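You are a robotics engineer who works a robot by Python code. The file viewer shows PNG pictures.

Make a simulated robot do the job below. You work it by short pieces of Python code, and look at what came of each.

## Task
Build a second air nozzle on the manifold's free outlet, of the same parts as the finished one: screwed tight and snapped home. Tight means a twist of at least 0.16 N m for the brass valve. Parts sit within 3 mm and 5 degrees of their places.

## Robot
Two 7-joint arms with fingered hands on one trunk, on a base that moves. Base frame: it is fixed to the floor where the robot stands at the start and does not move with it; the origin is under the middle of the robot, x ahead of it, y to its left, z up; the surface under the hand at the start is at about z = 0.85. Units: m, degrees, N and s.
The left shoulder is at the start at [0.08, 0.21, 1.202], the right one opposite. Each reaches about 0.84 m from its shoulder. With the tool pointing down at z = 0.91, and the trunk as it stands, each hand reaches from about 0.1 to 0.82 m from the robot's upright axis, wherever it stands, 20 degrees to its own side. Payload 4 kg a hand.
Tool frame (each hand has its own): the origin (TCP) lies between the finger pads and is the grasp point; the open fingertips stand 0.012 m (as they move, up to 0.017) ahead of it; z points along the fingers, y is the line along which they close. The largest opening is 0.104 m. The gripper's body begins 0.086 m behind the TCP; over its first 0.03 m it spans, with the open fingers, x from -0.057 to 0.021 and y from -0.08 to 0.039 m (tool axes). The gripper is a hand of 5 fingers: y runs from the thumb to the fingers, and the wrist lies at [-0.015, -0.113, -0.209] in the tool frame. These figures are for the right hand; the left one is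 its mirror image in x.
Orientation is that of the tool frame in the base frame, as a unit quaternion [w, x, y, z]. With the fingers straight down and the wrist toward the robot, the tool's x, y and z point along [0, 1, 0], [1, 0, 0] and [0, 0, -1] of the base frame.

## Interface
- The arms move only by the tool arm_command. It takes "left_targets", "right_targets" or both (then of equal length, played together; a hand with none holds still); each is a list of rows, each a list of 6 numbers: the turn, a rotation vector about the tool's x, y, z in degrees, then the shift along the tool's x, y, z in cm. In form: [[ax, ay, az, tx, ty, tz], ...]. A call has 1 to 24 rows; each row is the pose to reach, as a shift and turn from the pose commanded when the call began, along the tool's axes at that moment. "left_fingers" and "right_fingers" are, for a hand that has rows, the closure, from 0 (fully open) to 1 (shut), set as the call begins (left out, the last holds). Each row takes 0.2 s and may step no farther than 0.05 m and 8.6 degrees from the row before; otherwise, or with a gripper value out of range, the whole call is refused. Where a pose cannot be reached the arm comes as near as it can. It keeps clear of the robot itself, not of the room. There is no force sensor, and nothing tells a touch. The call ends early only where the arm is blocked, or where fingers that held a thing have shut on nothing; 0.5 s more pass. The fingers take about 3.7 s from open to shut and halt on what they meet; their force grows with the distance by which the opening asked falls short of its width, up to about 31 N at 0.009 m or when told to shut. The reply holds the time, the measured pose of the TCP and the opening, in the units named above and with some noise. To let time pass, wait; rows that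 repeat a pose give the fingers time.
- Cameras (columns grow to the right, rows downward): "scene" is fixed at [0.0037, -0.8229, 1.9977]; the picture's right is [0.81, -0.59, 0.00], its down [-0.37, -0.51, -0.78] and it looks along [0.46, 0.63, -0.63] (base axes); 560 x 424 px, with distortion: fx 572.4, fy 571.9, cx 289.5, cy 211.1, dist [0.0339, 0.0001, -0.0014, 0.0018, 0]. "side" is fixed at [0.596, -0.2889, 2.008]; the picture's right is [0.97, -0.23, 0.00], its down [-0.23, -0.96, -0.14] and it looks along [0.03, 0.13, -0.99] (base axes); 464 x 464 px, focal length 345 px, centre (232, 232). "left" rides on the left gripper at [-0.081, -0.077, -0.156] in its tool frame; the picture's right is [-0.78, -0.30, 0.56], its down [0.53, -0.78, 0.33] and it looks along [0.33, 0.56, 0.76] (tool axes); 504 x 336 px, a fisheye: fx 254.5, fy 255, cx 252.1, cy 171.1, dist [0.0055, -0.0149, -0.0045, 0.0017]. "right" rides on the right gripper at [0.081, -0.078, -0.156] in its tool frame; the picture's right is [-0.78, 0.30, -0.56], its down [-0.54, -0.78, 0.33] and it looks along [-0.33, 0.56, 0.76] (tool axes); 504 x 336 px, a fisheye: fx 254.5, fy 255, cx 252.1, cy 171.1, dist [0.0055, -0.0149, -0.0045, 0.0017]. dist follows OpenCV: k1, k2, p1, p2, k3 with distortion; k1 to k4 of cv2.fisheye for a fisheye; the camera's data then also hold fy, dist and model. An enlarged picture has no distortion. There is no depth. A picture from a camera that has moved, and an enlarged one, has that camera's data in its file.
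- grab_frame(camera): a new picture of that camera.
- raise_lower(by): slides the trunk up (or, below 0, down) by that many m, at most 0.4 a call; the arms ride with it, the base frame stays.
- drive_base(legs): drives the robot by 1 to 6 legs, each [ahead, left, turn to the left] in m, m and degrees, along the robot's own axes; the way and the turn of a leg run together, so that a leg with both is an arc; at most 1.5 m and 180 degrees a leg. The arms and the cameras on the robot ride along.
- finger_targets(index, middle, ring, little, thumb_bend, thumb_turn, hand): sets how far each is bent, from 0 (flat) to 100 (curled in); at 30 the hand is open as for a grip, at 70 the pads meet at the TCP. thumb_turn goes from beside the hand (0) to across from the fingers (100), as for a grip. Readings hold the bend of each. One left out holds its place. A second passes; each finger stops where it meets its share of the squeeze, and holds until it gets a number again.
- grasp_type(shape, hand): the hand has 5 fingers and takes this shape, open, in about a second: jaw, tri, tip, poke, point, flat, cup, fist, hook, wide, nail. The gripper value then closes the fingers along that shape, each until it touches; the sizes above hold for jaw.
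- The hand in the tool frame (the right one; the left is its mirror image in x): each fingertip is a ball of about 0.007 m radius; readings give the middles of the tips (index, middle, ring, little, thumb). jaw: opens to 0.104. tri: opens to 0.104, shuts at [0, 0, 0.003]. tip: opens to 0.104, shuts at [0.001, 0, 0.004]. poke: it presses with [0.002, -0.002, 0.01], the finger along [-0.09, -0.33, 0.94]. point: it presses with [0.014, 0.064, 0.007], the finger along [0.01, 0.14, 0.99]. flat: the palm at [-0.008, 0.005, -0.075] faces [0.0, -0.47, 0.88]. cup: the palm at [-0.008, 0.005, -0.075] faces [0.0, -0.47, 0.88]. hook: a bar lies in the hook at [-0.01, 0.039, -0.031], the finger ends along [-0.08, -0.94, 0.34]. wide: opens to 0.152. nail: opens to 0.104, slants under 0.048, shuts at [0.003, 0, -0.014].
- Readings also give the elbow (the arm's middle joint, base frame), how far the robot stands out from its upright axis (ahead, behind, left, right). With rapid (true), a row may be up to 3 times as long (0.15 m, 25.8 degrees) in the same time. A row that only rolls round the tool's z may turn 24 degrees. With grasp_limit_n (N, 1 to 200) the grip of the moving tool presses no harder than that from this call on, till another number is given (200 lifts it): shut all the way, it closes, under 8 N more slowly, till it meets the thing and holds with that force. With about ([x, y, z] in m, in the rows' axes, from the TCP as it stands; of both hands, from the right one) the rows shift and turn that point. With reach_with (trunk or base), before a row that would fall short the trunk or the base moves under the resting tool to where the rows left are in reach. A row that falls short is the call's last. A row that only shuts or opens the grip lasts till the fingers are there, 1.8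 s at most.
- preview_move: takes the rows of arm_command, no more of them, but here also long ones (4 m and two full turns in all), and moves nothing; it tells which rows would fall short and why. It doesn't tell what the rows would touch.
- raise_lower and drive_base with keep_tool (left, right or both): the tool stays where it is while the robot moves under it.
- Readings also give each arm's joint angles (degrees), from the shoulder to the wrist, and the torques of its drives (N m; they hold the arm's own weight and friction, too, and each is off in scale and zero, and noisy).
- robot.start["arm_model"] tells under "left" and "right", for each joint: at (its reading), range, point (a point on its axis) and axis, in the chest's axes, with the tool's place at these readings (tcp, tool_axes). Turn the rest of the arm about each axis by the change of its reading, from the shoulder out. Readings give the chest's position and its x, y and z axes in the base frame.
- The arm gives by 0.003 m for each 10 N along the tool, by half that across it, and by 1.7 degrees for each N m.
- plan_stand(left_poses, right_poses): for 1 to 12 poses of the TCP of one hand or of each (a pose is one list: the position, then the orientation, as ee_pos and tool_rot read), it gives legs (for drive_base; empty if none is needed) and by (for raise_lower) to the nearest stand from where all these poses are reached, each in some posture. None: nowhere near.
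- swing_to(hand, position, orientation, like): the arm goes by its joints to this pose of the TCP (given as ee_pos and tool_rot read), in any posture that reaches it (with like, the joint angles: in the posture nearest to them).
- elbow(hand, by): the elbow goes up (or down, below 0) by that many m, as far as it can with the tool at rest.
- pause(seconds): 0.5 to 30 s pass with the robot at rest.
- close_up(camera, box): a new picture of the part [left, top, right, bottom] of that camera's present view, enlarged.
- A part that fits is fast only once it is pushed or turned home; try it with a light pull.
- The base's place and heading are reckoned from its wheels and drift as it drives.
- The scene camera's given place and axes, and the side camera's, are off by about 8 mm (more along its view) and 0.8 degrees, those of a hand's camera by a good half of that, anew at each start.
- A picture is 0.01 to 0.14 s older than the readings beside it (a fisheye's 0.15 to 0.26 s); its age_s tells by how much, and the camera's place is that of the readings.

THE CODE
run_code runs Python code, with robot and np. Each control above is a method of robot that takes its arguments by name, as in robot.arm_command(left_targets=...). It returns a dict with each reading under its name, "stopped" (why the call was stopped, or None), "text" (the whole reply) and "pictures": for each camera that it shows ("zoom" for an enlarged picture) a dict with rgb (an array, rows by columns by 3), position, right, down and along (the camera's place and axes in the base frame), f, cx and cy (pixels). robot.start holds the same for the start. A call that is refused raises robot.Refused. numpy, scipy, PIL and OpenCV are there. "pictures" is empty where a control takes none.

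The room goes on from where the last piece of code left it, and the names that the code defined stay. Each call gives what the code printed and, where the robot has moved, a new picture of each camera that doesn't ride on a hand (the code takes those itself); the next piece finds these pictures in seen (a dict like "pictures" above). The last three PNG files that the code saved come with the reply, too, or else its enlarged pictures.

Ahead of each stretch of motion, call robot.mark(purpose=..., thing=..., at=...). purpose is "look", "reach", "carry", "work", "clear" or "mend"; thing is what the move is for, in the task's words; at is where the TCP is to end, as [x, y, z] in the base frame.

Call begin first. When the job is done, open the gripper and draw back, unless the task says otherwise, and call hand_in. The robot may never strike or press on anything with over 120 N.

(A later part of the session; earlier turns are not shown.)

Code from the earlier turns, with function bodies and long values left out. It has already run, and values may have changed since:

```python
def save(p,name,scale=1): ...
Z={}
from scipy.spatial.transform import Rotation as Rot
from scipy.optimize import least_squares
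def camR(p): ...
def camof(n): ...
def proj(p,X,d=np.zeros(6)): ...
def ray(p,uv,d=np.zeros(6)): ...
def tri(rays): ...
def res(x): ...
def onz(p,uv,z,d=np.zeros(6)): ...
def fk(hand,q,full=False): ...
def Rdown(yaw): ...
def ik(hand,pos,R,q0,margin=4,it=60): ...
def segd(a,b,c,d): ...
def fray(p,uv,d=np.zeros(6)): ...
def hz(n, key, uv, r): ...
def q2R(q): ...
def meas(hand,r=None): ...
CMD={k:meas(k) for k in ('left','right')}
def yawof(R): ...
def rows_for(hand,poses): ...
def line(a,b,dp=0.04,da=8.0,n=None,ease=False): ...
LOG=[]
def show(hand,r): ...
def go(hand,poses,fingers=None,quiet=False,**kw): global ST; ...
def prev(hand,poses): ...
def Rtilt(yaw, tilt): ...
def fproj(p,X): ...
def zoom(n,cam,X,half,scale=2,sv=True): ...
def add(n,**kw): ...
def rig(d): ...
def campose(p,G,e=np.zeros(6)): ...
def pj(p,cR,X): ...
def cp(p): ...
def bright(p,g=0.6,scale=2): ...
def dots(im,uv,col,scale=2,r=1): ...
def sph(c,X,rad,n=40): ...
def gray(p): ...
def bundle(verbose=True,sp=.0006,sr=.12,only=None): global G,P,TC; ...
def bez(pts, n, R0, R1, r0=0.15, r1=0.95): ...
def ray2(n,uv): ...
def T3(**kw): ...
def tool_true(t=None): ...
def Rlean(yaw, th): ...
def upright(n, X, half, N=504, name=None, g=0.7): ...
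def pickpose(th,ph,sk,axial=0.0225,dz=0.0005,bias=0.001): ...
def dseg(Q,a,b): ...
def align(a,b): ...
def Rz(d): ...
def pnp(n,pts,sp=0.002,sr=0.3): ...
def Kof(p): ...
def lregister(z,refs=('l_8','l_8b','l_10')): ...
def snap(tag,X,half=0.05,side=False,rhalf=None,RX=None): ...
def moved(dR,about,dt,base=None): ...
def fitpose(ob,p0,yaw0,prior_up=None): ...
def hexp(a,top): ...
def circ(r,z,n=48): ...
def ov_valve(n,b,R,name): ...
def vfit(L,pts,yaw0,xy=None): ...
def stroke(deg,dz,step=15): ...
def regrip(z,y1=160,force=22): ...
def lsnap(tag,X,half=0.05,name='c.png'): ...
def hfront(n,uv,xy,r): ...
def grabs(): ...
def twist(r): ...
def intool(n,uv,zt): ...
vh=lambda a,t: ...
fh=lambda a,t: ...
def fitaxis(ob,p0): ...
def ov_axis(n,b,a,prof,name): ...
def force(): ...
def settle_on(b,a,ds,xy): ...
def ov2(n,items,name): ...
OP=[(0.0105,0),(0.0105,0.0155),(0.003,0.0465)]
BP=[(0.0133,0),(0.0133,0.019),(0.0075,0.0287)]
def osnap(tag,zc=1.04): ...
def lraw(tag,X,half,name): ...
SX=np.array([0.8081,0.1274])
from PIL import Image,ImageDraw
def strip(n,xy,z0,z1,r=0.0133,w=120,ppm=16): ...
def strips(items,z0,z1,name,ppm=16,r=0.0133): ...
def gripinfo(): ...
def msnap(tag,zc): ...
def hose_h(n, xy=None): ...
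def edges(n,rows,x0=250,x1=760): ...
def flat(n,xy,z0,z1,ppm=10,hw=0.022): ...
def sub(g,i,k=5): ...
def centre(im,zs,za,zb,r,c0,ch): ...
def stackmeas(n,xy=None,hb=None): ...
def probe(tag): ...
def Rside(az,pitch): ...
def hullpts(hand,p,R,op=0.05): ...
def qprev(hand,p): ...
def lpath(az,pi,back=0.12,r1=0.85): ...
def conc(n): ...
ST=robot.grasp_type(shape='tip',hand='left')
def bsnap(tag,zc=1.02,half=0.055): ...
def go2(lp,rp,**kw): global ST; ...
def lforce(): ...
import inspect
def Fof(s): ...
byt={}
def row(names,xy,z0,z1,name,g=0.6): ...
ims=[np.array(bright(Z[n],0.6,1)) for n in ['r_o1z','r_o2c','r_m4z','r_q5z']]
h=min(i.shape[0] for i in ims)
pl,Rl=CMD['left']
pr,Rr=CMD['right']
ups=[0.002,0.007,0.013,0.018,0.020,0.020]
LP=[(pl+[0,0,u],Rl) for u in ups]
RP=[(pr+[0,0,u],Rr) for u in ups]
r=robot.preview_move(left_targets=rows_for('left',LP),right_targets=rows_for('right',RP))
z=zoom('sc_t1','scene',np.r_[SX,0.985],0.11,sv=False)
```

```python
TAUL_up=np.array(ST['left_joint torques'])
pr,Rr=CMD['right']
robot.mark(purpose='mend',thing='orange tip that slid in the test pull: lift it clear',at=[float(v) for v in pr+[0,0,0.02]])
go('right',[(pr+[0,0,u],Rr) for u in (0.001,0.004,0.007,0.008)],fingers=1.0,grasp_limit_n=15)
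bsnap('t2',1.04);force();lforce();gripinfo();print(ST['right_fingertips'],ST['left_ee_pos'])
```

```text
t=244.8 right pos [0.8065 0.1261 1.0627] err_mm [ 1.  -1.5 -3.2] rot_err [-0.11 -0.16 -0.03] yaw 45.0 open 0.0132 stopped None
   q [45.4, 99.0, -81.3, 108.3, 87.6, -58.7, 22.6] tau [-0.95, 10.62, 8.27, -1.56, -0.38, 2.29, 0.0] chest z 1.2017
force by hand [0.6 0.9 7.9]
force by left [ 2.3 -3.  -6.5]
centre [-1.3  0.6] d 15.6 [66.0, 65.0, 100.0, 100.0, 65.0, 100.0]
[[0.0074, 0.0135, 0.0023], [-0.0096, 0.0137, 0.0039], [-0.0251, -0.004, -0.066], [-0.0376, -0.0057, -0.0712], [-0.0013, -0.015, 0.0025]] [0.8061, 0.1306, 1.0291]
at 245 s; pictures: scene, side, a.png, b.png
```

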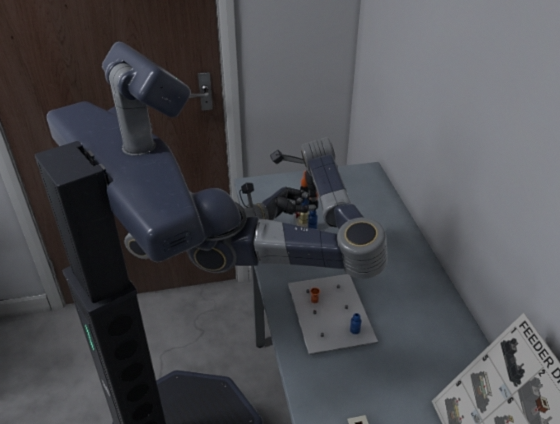

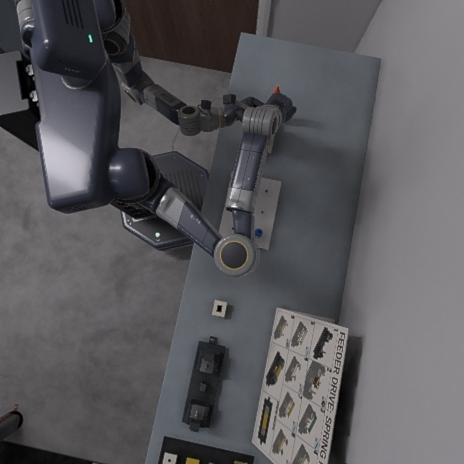

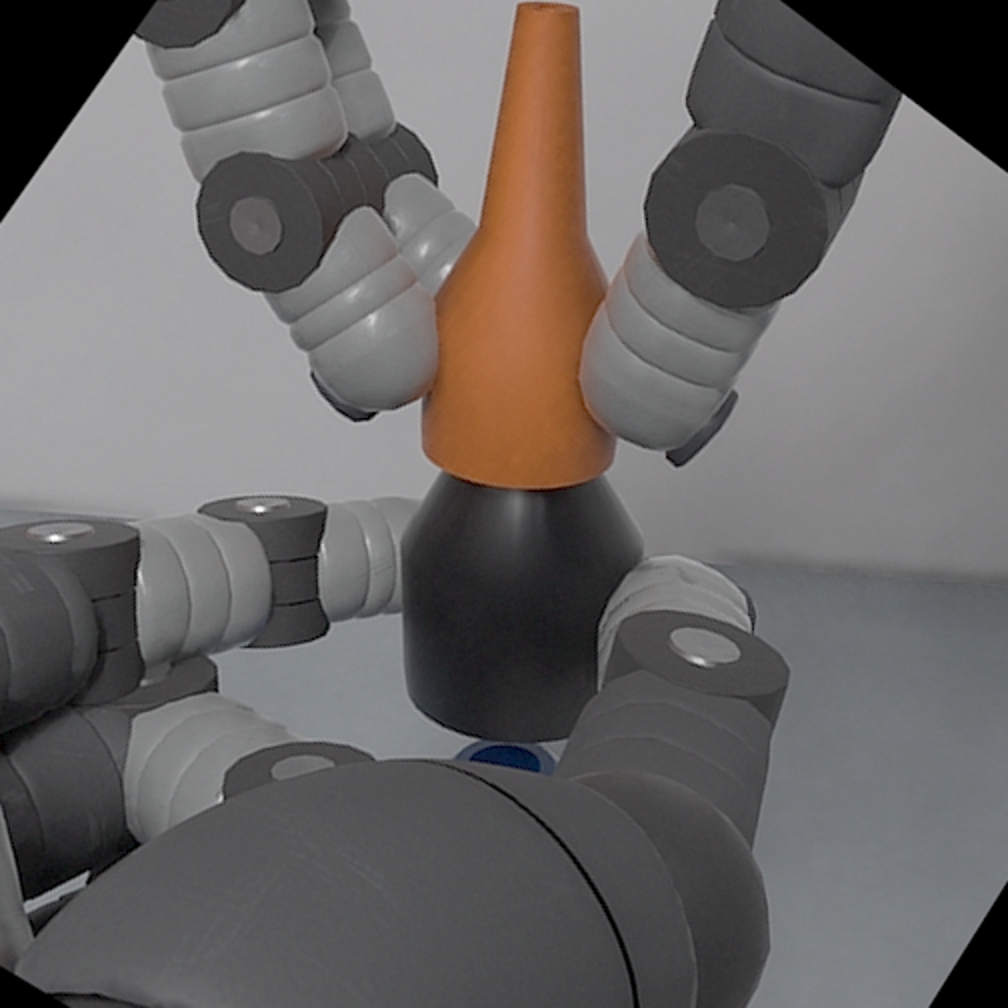

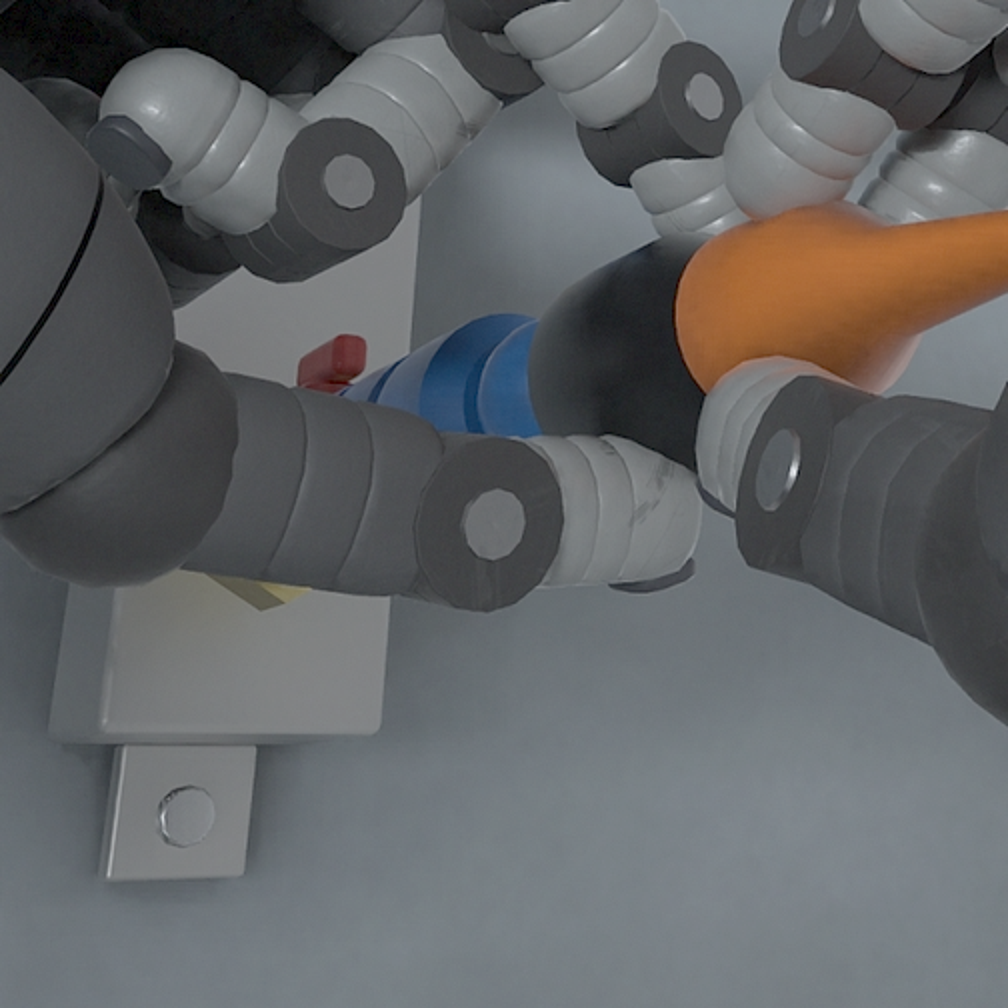

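```python
pr,Rr=CMD['right']
go('right',[(pr+[0,0,u],Rr) for u in (0.003,0.006)])
bsnap('t3',1.05);force();lforce();gripinfo();print(ST['right_fingertips'],ST['left_ee_pos'])
```

```text
t=245.4 right pos [0.8048 0.1269 1.0695] err_mm [-0.7 -0.7 -2.4] rot_err [-0.11 -0.16 -0.03] yaw 45.0 open 0.0133 stopped None
   q [45.5, 99.4, -80.4, 108.1, 88.5, -59.4, 22.4] tau [-0.74, 10.75, 9.24, -1.8, -0.41, 2.22, 0.0] chest z 1.2017
force by hand [-0.3 -0.3 10.5]
force by left [ 2.  -2.  -8.4]
centre [-1.3  0.6] d 15.6 [66.0, 65.0, 100.0, 100.0, 65.0, 100.0]
[[0.0074, 0.0135, 0.0023], [-0.0096, 0.0137, 0.0039], [-0.0251, -0.004, -0.066], [-0.0376, -0.0057, -0.0712], [-0.0013, -0.015, 0.0025]] [0.806, 0.1304, 1.0312]
at 245 s; pictures: scene, side, a.png, b.png
```

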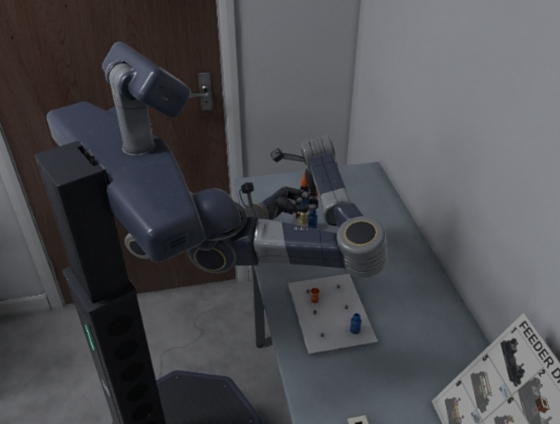

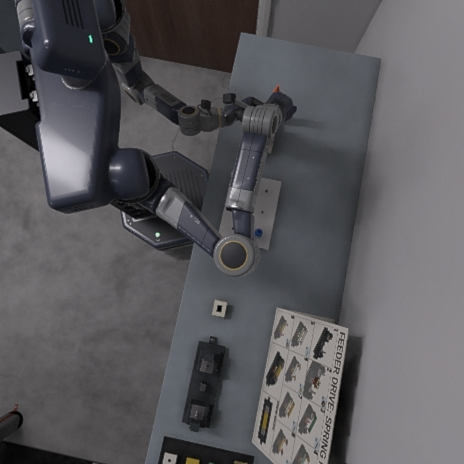

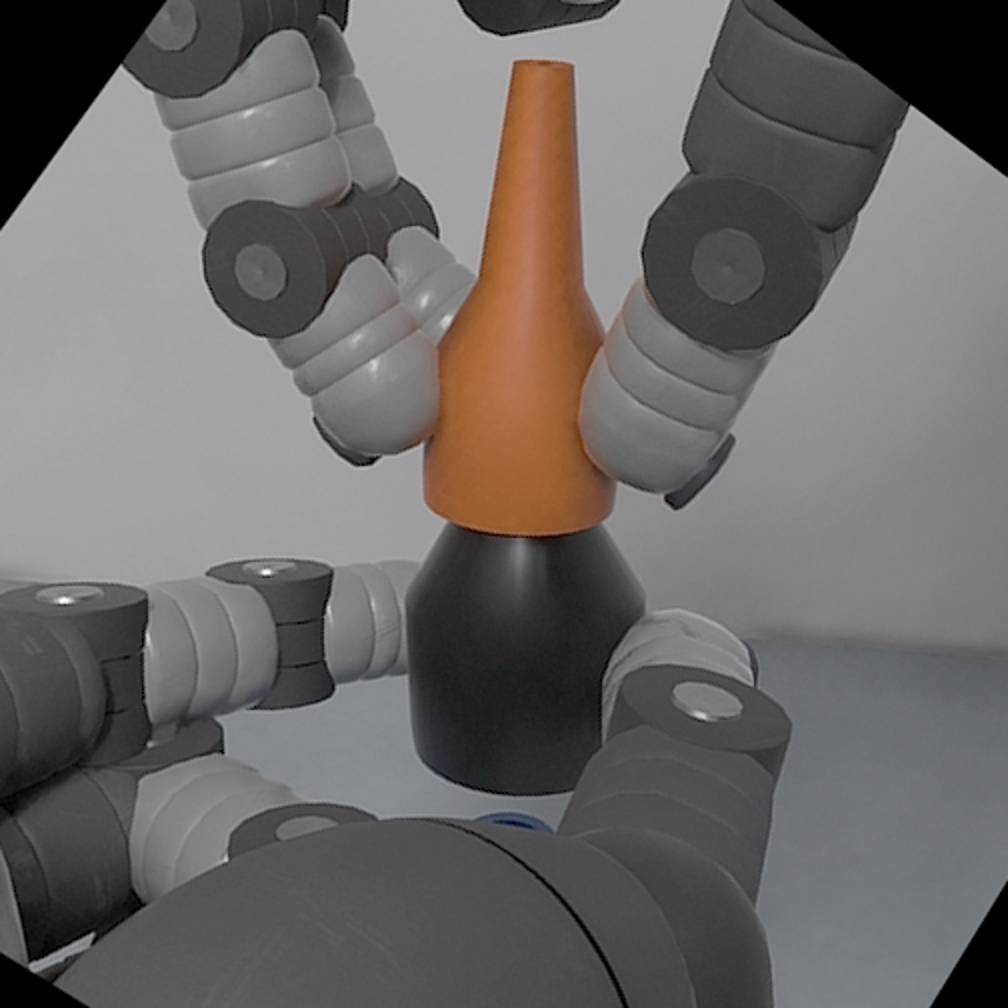

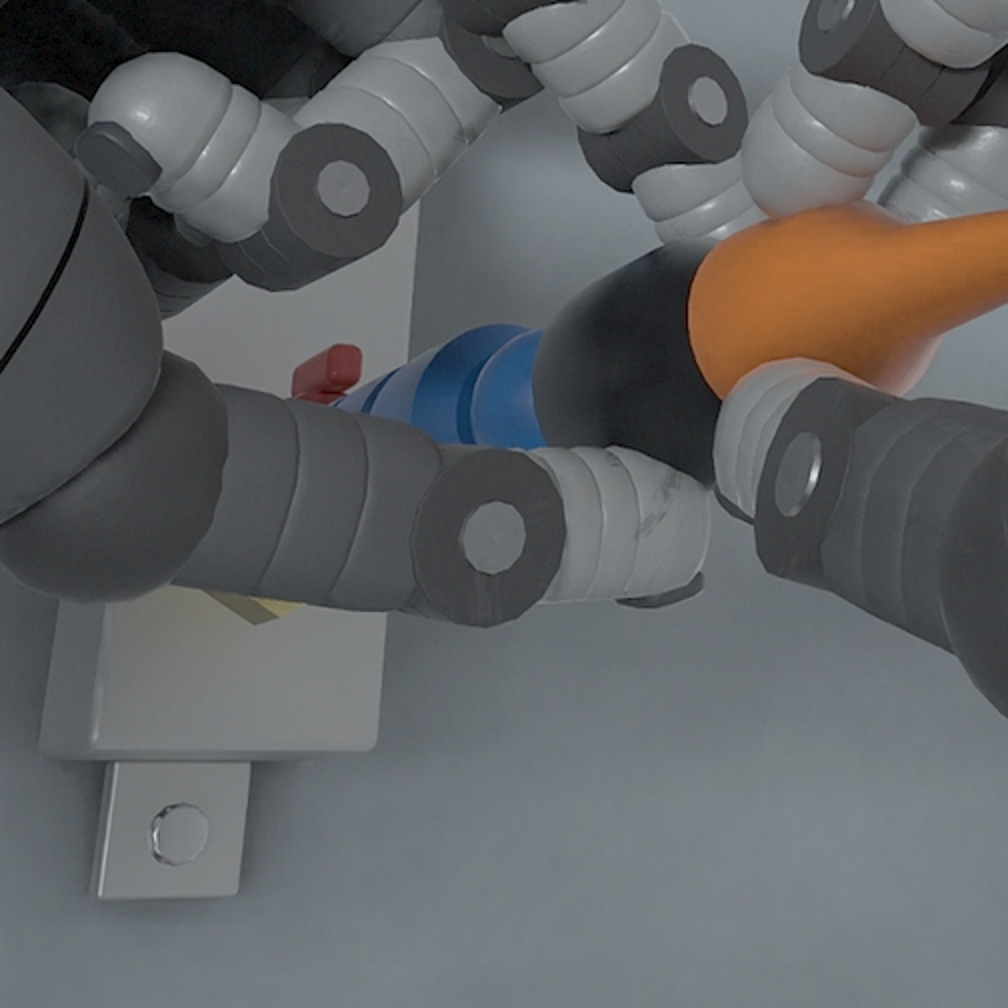

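```python
pr,Rr=CMD['right']
go('right',[(pr+[0,0,u],Rr) for u in (0.003,0.006,0.009,0.009)])
bsnap('t4',1.055);force();lforce();gripinfo();print(ST['right_fingertips'],ST['left_ee_pos'])
```

```text
t=246.8 right pos [0.8066 0.1272 1.0826] err_mm [ 1.1 -0.4  1.7] rot_err [-0.05 -0.31  0.07] yaw 45.1 open 0.0134 stopped None
   q [45.2, 100.5, -78.6, 107.3, 90.1, -60.7, 22.1] tau [-0.67, 9.1, 5.3, -0.83, -0.29, 1.02, -0.11] chest z 1.2017
force by hand [ 0.2 -0.3 -0.2]
force by left [ 2.4 -1.2  0.4]
centre [-1.3  0.6] d 15.6 [66.0, 65.0, 100.0, 100.0, 65.0, 100.0]
[[0.0074, 0.0135, 0.0023], [-0.0096, 0.0137, 0.0039], [-0.0251, -0.004, -0.066], [-0.0376, -0.0057, -0.0712], [-0.0013, -0.015, 0.0025]] [0.8066, 0.131, 1.0256]
at 247 s; pictures: scene, side, a.png, b.png
```

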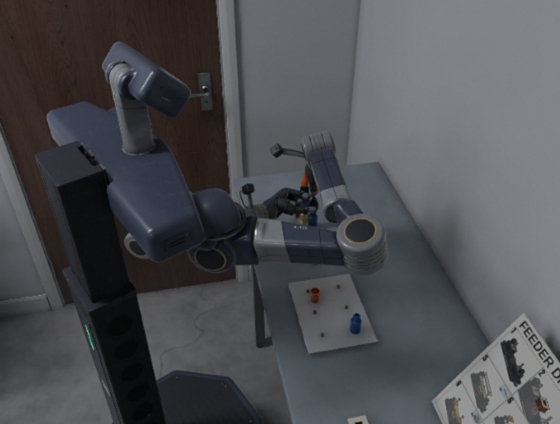

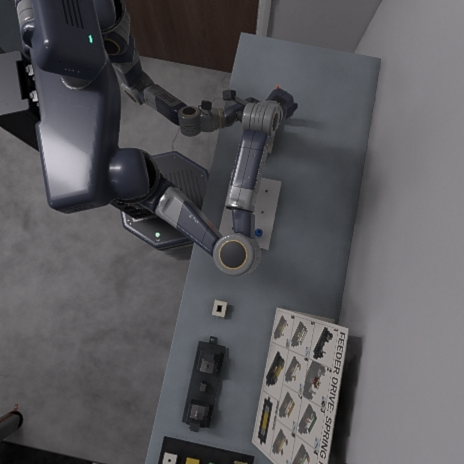

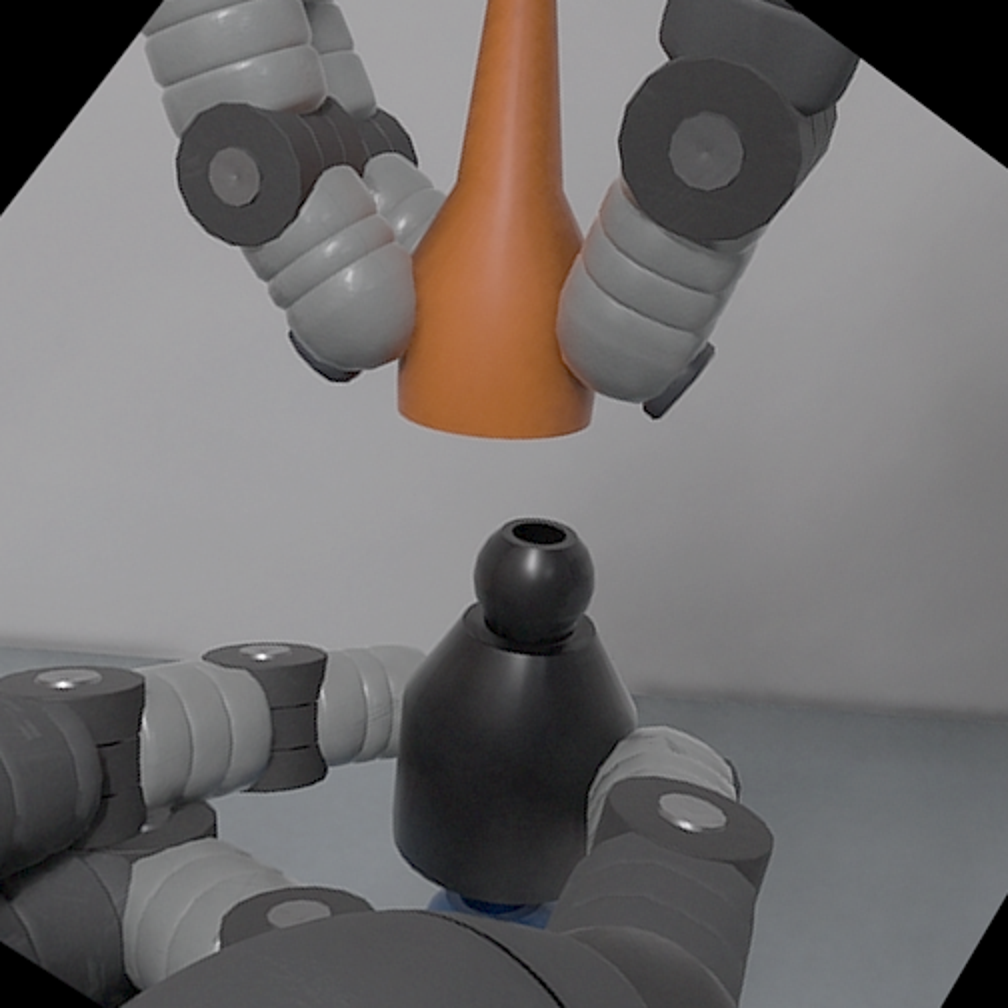

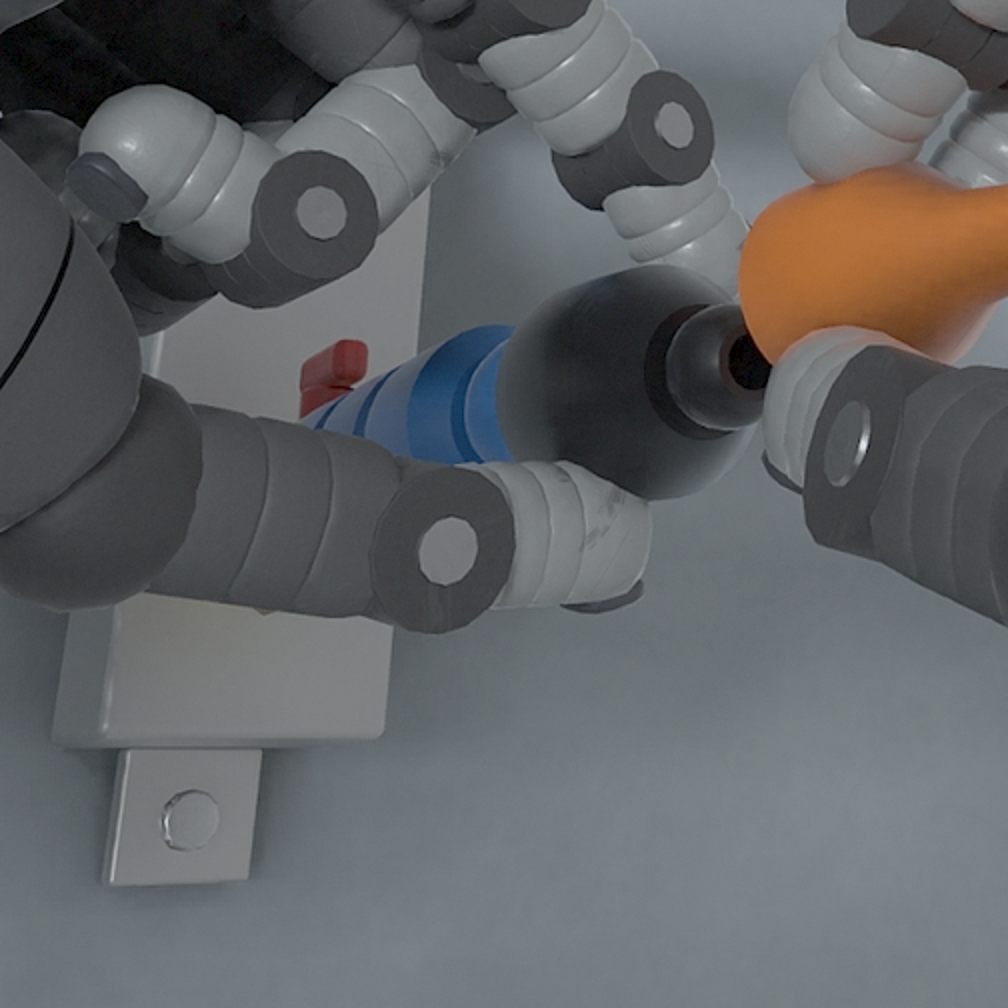

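```python
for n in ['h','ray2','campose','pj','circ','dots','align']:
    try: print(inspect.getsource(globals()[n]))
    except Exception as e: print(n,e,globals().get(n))
z=zoom('l_t4b','left',np.r_[SX,1.058],0.068,sv=False);upright('l_t4b',np.r_[SX,1.058],0.062,name='a.png',g=0.6)
z=zoom('r_t4b','right',np.r_[SX,1.045],0.05,sv=False);bright(z).save('b.png')
z=zoom('sc_t4','scene',np.r_[SX,1.02],0.1,sv=False);bright(z,0.6).save('c.png')
```

```text
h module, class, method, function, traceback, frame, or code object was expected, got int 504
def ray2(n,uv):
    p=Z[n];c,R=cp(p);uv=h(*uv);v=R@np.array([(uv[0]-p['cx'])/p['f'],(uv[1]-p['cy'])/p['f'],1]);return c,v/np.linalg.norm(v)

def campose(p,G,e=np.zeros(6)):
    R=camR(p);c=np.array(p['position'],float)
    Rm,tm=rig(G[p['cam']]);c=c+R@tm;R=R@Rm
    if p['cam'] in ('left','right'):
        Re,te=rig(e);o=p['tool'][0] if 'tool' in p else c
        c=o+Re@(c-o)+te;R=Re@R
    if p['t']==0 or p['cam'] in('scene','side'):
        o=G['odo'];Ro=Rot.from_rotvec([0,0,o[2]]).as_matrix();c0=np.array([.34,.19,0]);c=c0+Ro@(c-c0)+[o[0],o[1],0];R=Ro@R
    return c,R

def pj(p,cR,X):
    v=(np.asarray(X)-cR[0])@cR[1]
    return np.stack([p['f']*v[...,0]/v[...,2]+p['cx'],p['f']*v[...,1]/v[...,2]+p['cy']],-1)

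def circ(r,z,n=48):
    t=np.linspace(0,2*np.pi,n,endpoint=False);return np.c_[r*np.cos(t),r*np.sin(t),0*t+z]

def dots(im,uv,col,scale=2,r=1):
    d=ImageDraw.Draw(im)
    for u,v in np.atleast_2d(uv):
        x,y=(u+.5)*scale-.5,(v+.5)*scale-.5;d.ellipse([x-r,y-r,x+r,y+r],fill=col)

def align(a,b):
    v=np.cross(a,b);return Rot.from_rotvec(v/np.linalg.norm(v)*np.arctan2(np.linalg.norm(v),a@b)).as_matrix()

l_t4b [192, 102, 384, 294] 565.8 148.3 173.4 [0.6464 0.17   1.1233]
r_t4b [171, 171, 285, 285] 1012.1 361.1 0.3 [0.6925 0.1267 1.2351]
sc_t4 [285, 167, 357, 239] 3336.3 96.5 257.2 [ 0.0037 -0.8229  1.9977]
at 247 s; pictures: a.png, b.png, c.png
```

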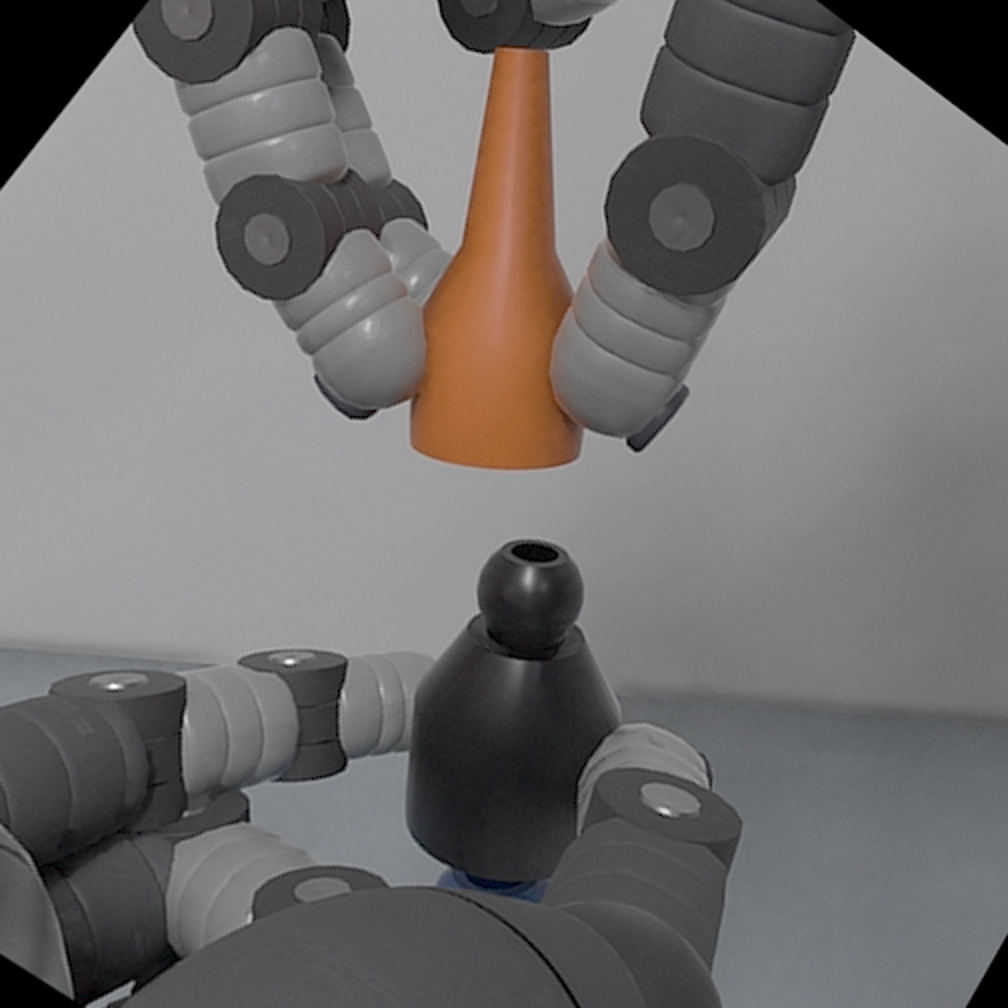

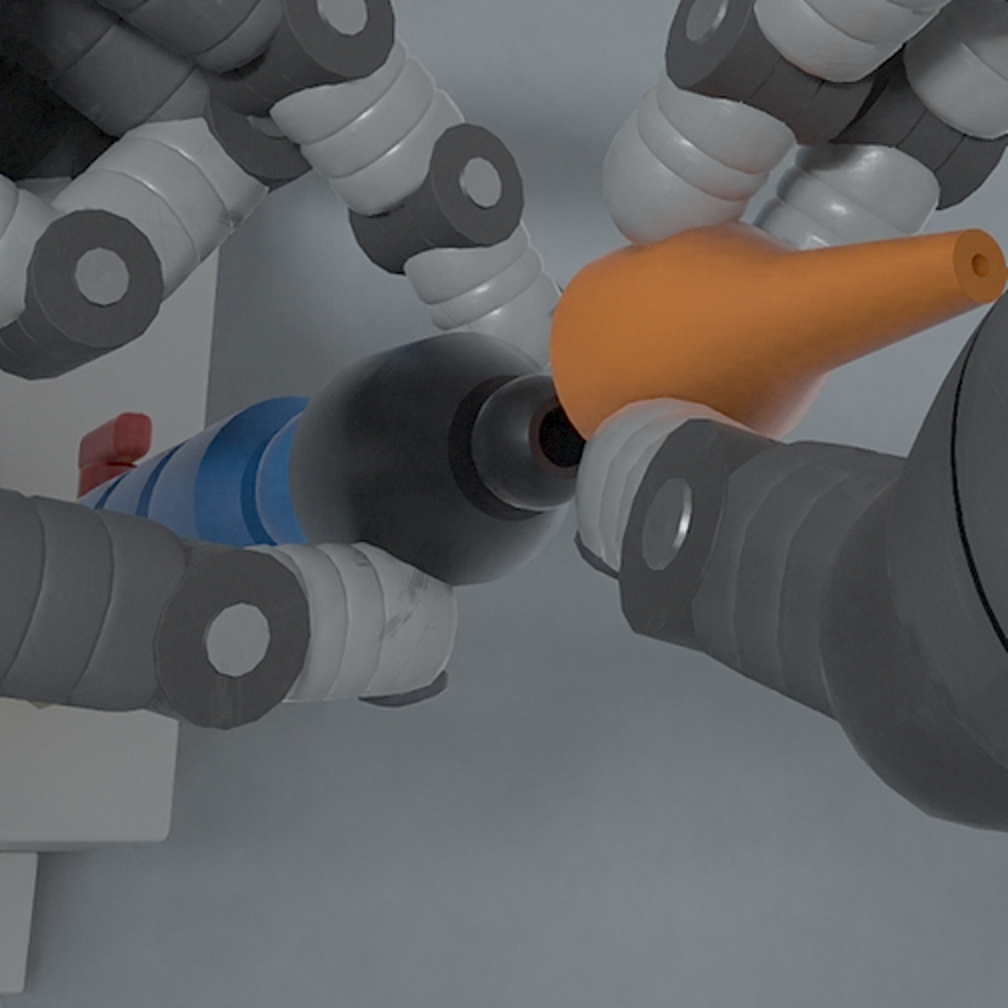

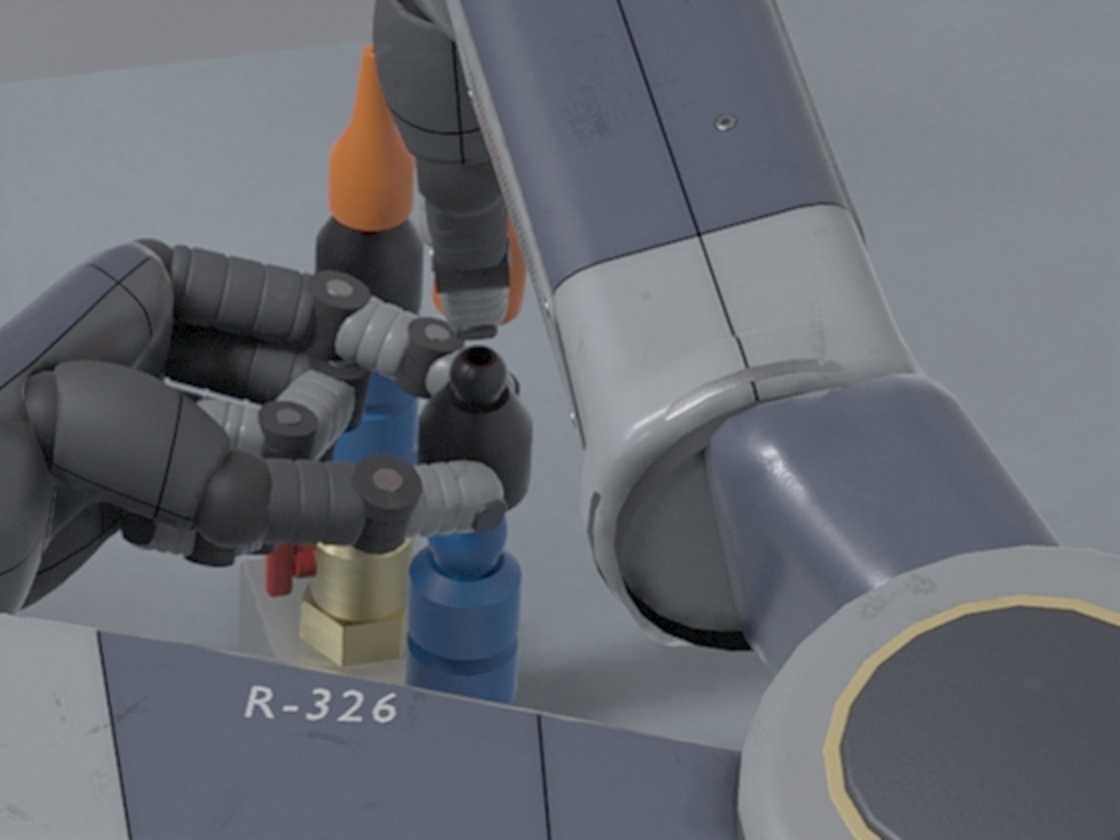

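```python
def h(u,v): return np.array([(u+.5)/2-.5,(v+.5)/2-.5])
obB=[('l_t4bu','pt',0.0398,[(535,552)]),('l_t4bu','sil',0.0133,[(412,725),(409,775),(406.5,820)]),
     ('l_t4bu','c',(0.0075,0.0287),[(467,629),(584,640),(525,660)]),('l_t4bu','c',(0.0133,0.0),[(430,855),(470,875),(510,881)]),
     ('r_t4b','c',(0.0075,0.0287),[(449,450),(470,395),(520,520),(470,503)]),('r_t4b','c',(0.0133,0.019),[(465,332),(470,584),(540,552)]),
     ('r_t4b','c',(0.0133,0.0),[(289,470),(300,415),(305,535)])]
bB,aB=fitaxis(obB,np.r_[SX,1.014])
obO=[('l_t4bu','pt',0.0465,[(522,49)]),('l_t4bu','sil',0.0105,[(413,410),(411,438),(583,435),(582,450)]),('l_t4bu','c',(0.0105,0.0),[(440,461),(500,469),(560,465)]),
     ('r_t4b','pt',0.0465,[(981,266)]),('r_t4b','c',(0.0105,0.0),[(551,350),(562,297),(566,410)])]
bO,aO=fitaxis(obO,np.r_[SX,1.067])
HB=[(0.0134,0.0585),(0.0107,0.0633),(0.0094,0.0715),(0.006,0.0788)]
items=[(bB,aB,BP+[(0.0042,0.0398)],'red'),(bO,aO,OP,'cyan'),(np.r_[SX,0.927],np.array([0,0,1.]),HB,'yellow')]
ov2('l_t4bu',items,'a.png');ov2('r_t4b',items,'b.png');ov2('sc_t4',items,'c.png')
```

```text
base [0.8059 0.1281 1.0148] off mm [-1.63  0.51] tilt [-4.42 -3.47] rms 4.2
base [0.8066 0.1288 1.0661] off mm [-0.92  1.17] tilt [ 1.38 -2.59] rms 2.98
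at 247 s; pictures: a.png, b.png, c.png
```

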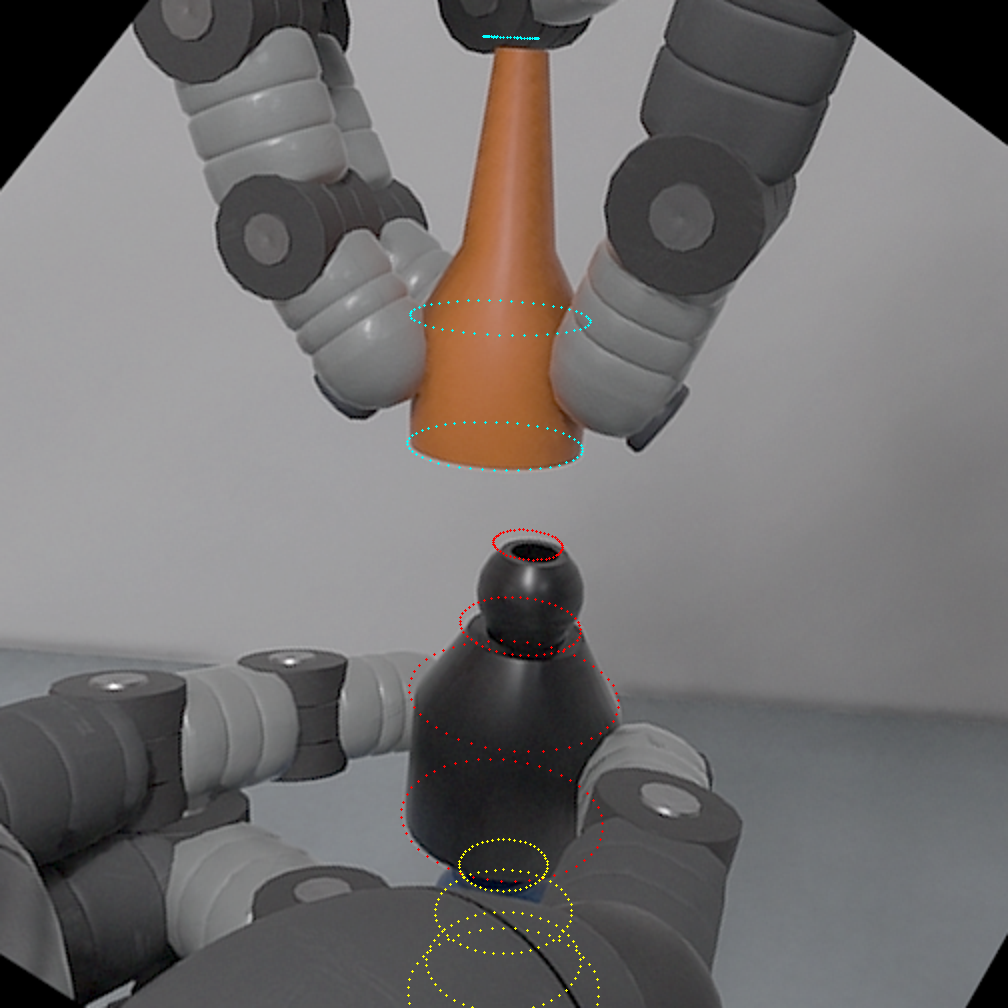

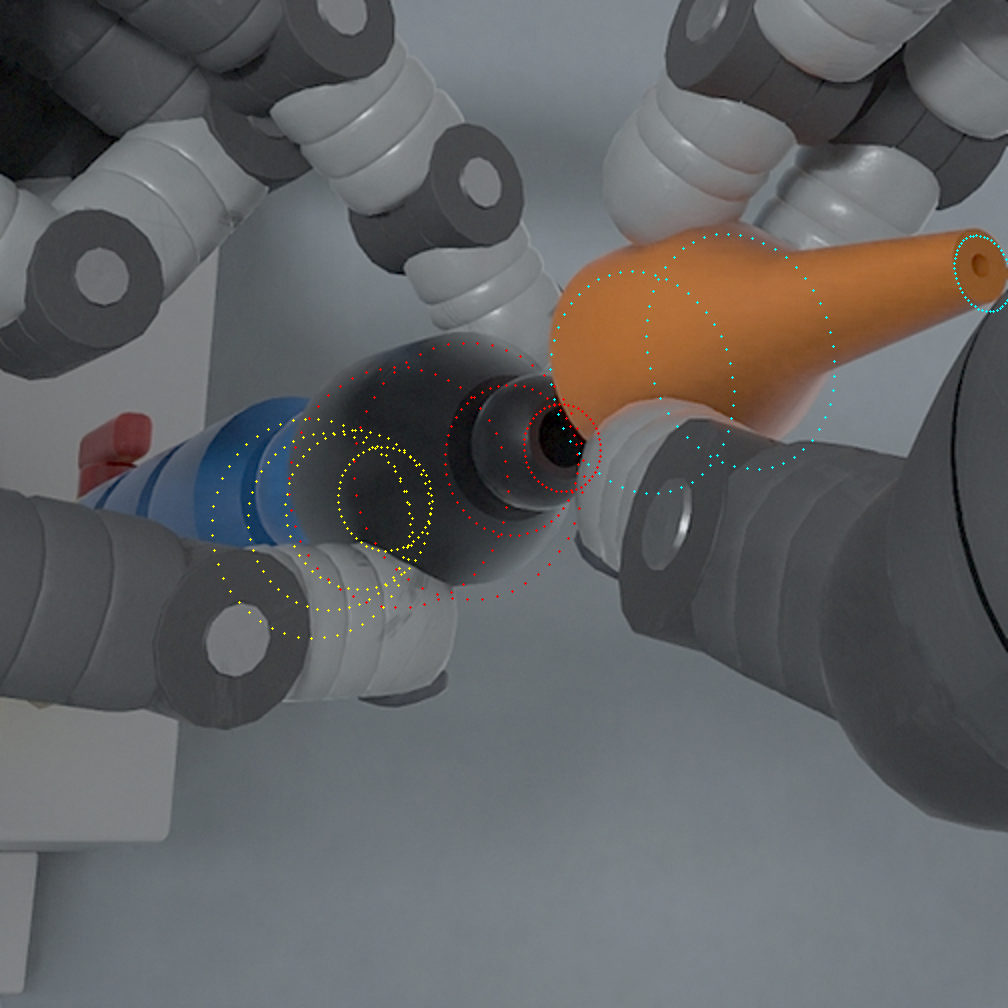

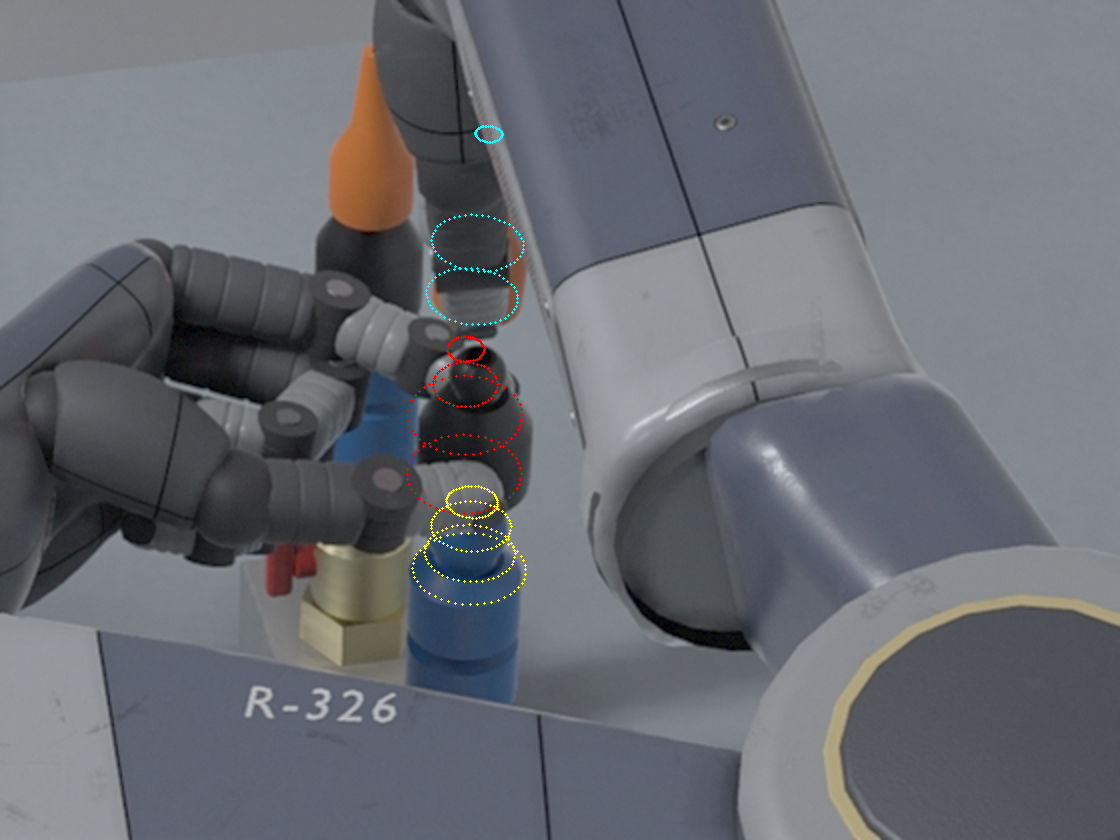

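```python
def resid(ob,b,a,off):
    R=align(np.array([0,0,1.]),a+[1e-9,0,0]);r=[]
    for n,kind,par,uvs in ob:
        for uv in uvs:
            c,v=ray2(n,uv);c=c+off[n]
            if kind=='pt': r+=list(np.cross(v,b+a*par-c))
            elif kind=='sil':
                m=np.cross(v,a);r.append(abs((b-c)@m)/np.linalg.norm(m)-par)
            elif kind=='sph': r.append(np.linalg.norm(np.cross(v,b+a*par[1]-c))-par[0])
            else:
                Q=b+circ(par[0],par[1],1440)@R.T;r.append(np.linalg.norm(np.cross(Q-c,v),axis=1).min())
    return np.array(r)/0.0002
def jointfit(fixed,free,p0s,sig=0.002):
    names=sorted({o[0] for ob in [f_[0] for f_ in fixed]+free for o in ob});k=len(free)
    def unpack(x):
        return [(x[5*i:5*i+3],Rot.from_rotvec([x[5*i+3],x[5*i+4],0]).as_matrix()[:,2]) for i in range(k)],{n:x[5*k+3*j:5*k+3*j+3] for j,n in enumerate(names)}
    def res(x):
        ps,off=unpack(x)
        return np.concatenate([resid(ob,b,np.array([0,0,1.]),off) for ob,b in fixed]+[resid(ob,b,a,off) for ob,(b,a) in zip(free,ps)]+[x[5*k:]/sig])
    x0=np.concatenate([np.r_[p,0.01,0.01] for p in p0s]+[np.zeros(3*len(names))])
    s=least_squares(res,x0,x_scale=np.r_[np.tile([.001]*3+[.02]*2,k),[.001]*3*len(names)],loss='soft_l1',f_scale=2)
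    ps,off=unpack(s.x)
    for b,a in ps: print('base',b.round(4),'off',((b[:2]-SX)*1000).round(2),'tilt',np.degrees(a[:2]).round(2))
    print({n:(o*1000).round(1) for n,o in off.items()},'rms',np.sqrt(np.mean(s.fun**2)).round(2));return ps,off
def ov3(n,items,off,name):
    z=Z[n];im=bright(z);c,R=cp(z);cR=(c+off[n],R)
    for b,a,prof,col in items:
        R=align(np.array([0,0,1.]),a+1e-9)
        for r,zz in prof: dots(im,pj(z,cR,b+circ(r,zz)@R.T),col)
    im.save(name)
obH=[('r_t4b','c',(0.0133,0.0586),[(195,490),(205,445),(240,408),(280,397)]),('r_t4b','sil',0.0133,[(200,432),(150,457)]),
     ('sc_t4','sil',0.0133,[(409,595),(521,595),(406,680),(518,680)]),('sc_t4','c',(0.0133,0.0586),[(464,607)]),
     ('l_t4bu','sph',(0.0093,0.072),[(438,884)])]
obB2=obB+[('sc_t4','sil',0.0133,[(420,440),(532,440),(530,480)]),('sc_t4','pt',0.0398,[(481,355)]),('l_t4bu','sph',(0.0066,0.035),[(477,592),(584,595)])]
obO2=obO+[('sc_t4','sil',0.0105,[(433,292),(524,290),(526,255)])]
((bB,aB),(bO,aO)),off=jointfit([(obH,np.r_[SX,0.927])],[obB2,obO2],[np.r_[SX,1.014],np.r_[SX,1.066]])
HB=[(0.0133,0.0586),(0.0087,0.0633),(0.0093,0.072),(0.006,0.0788)]
items=[(bB,aB,BP+[(0.0042,0.0398)],'red'),(bO,aO,OP,'cyan'),(np.r_[SX,0.927],np.array([0,0,1.]),HB,'yellow')]
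ov3('l_t4bu',items,off,'a.png');ov3('r_t4b',items,off,'b.png');ov3('sc_t4',items,off,'c.png')
```

```text
base [0.8079 0.1261 1.0147] off [-0.19 -1.28] tilt [-3.13 -5.02]
base [0.8078 0.127  1.0685] off [-0.25 -0.36] tilt [ 0.2  -4.09]
{'l_t4bu': array([-2.6, -0.6,  3.5]), 'r_t4b': array([ 0.8, -3.9,  1.7]), 'sc_t4': array([ 0.6, -0.5,  0.9])} rms 0.85
at 247 s; pictures: a.png, b.png, c.png
```

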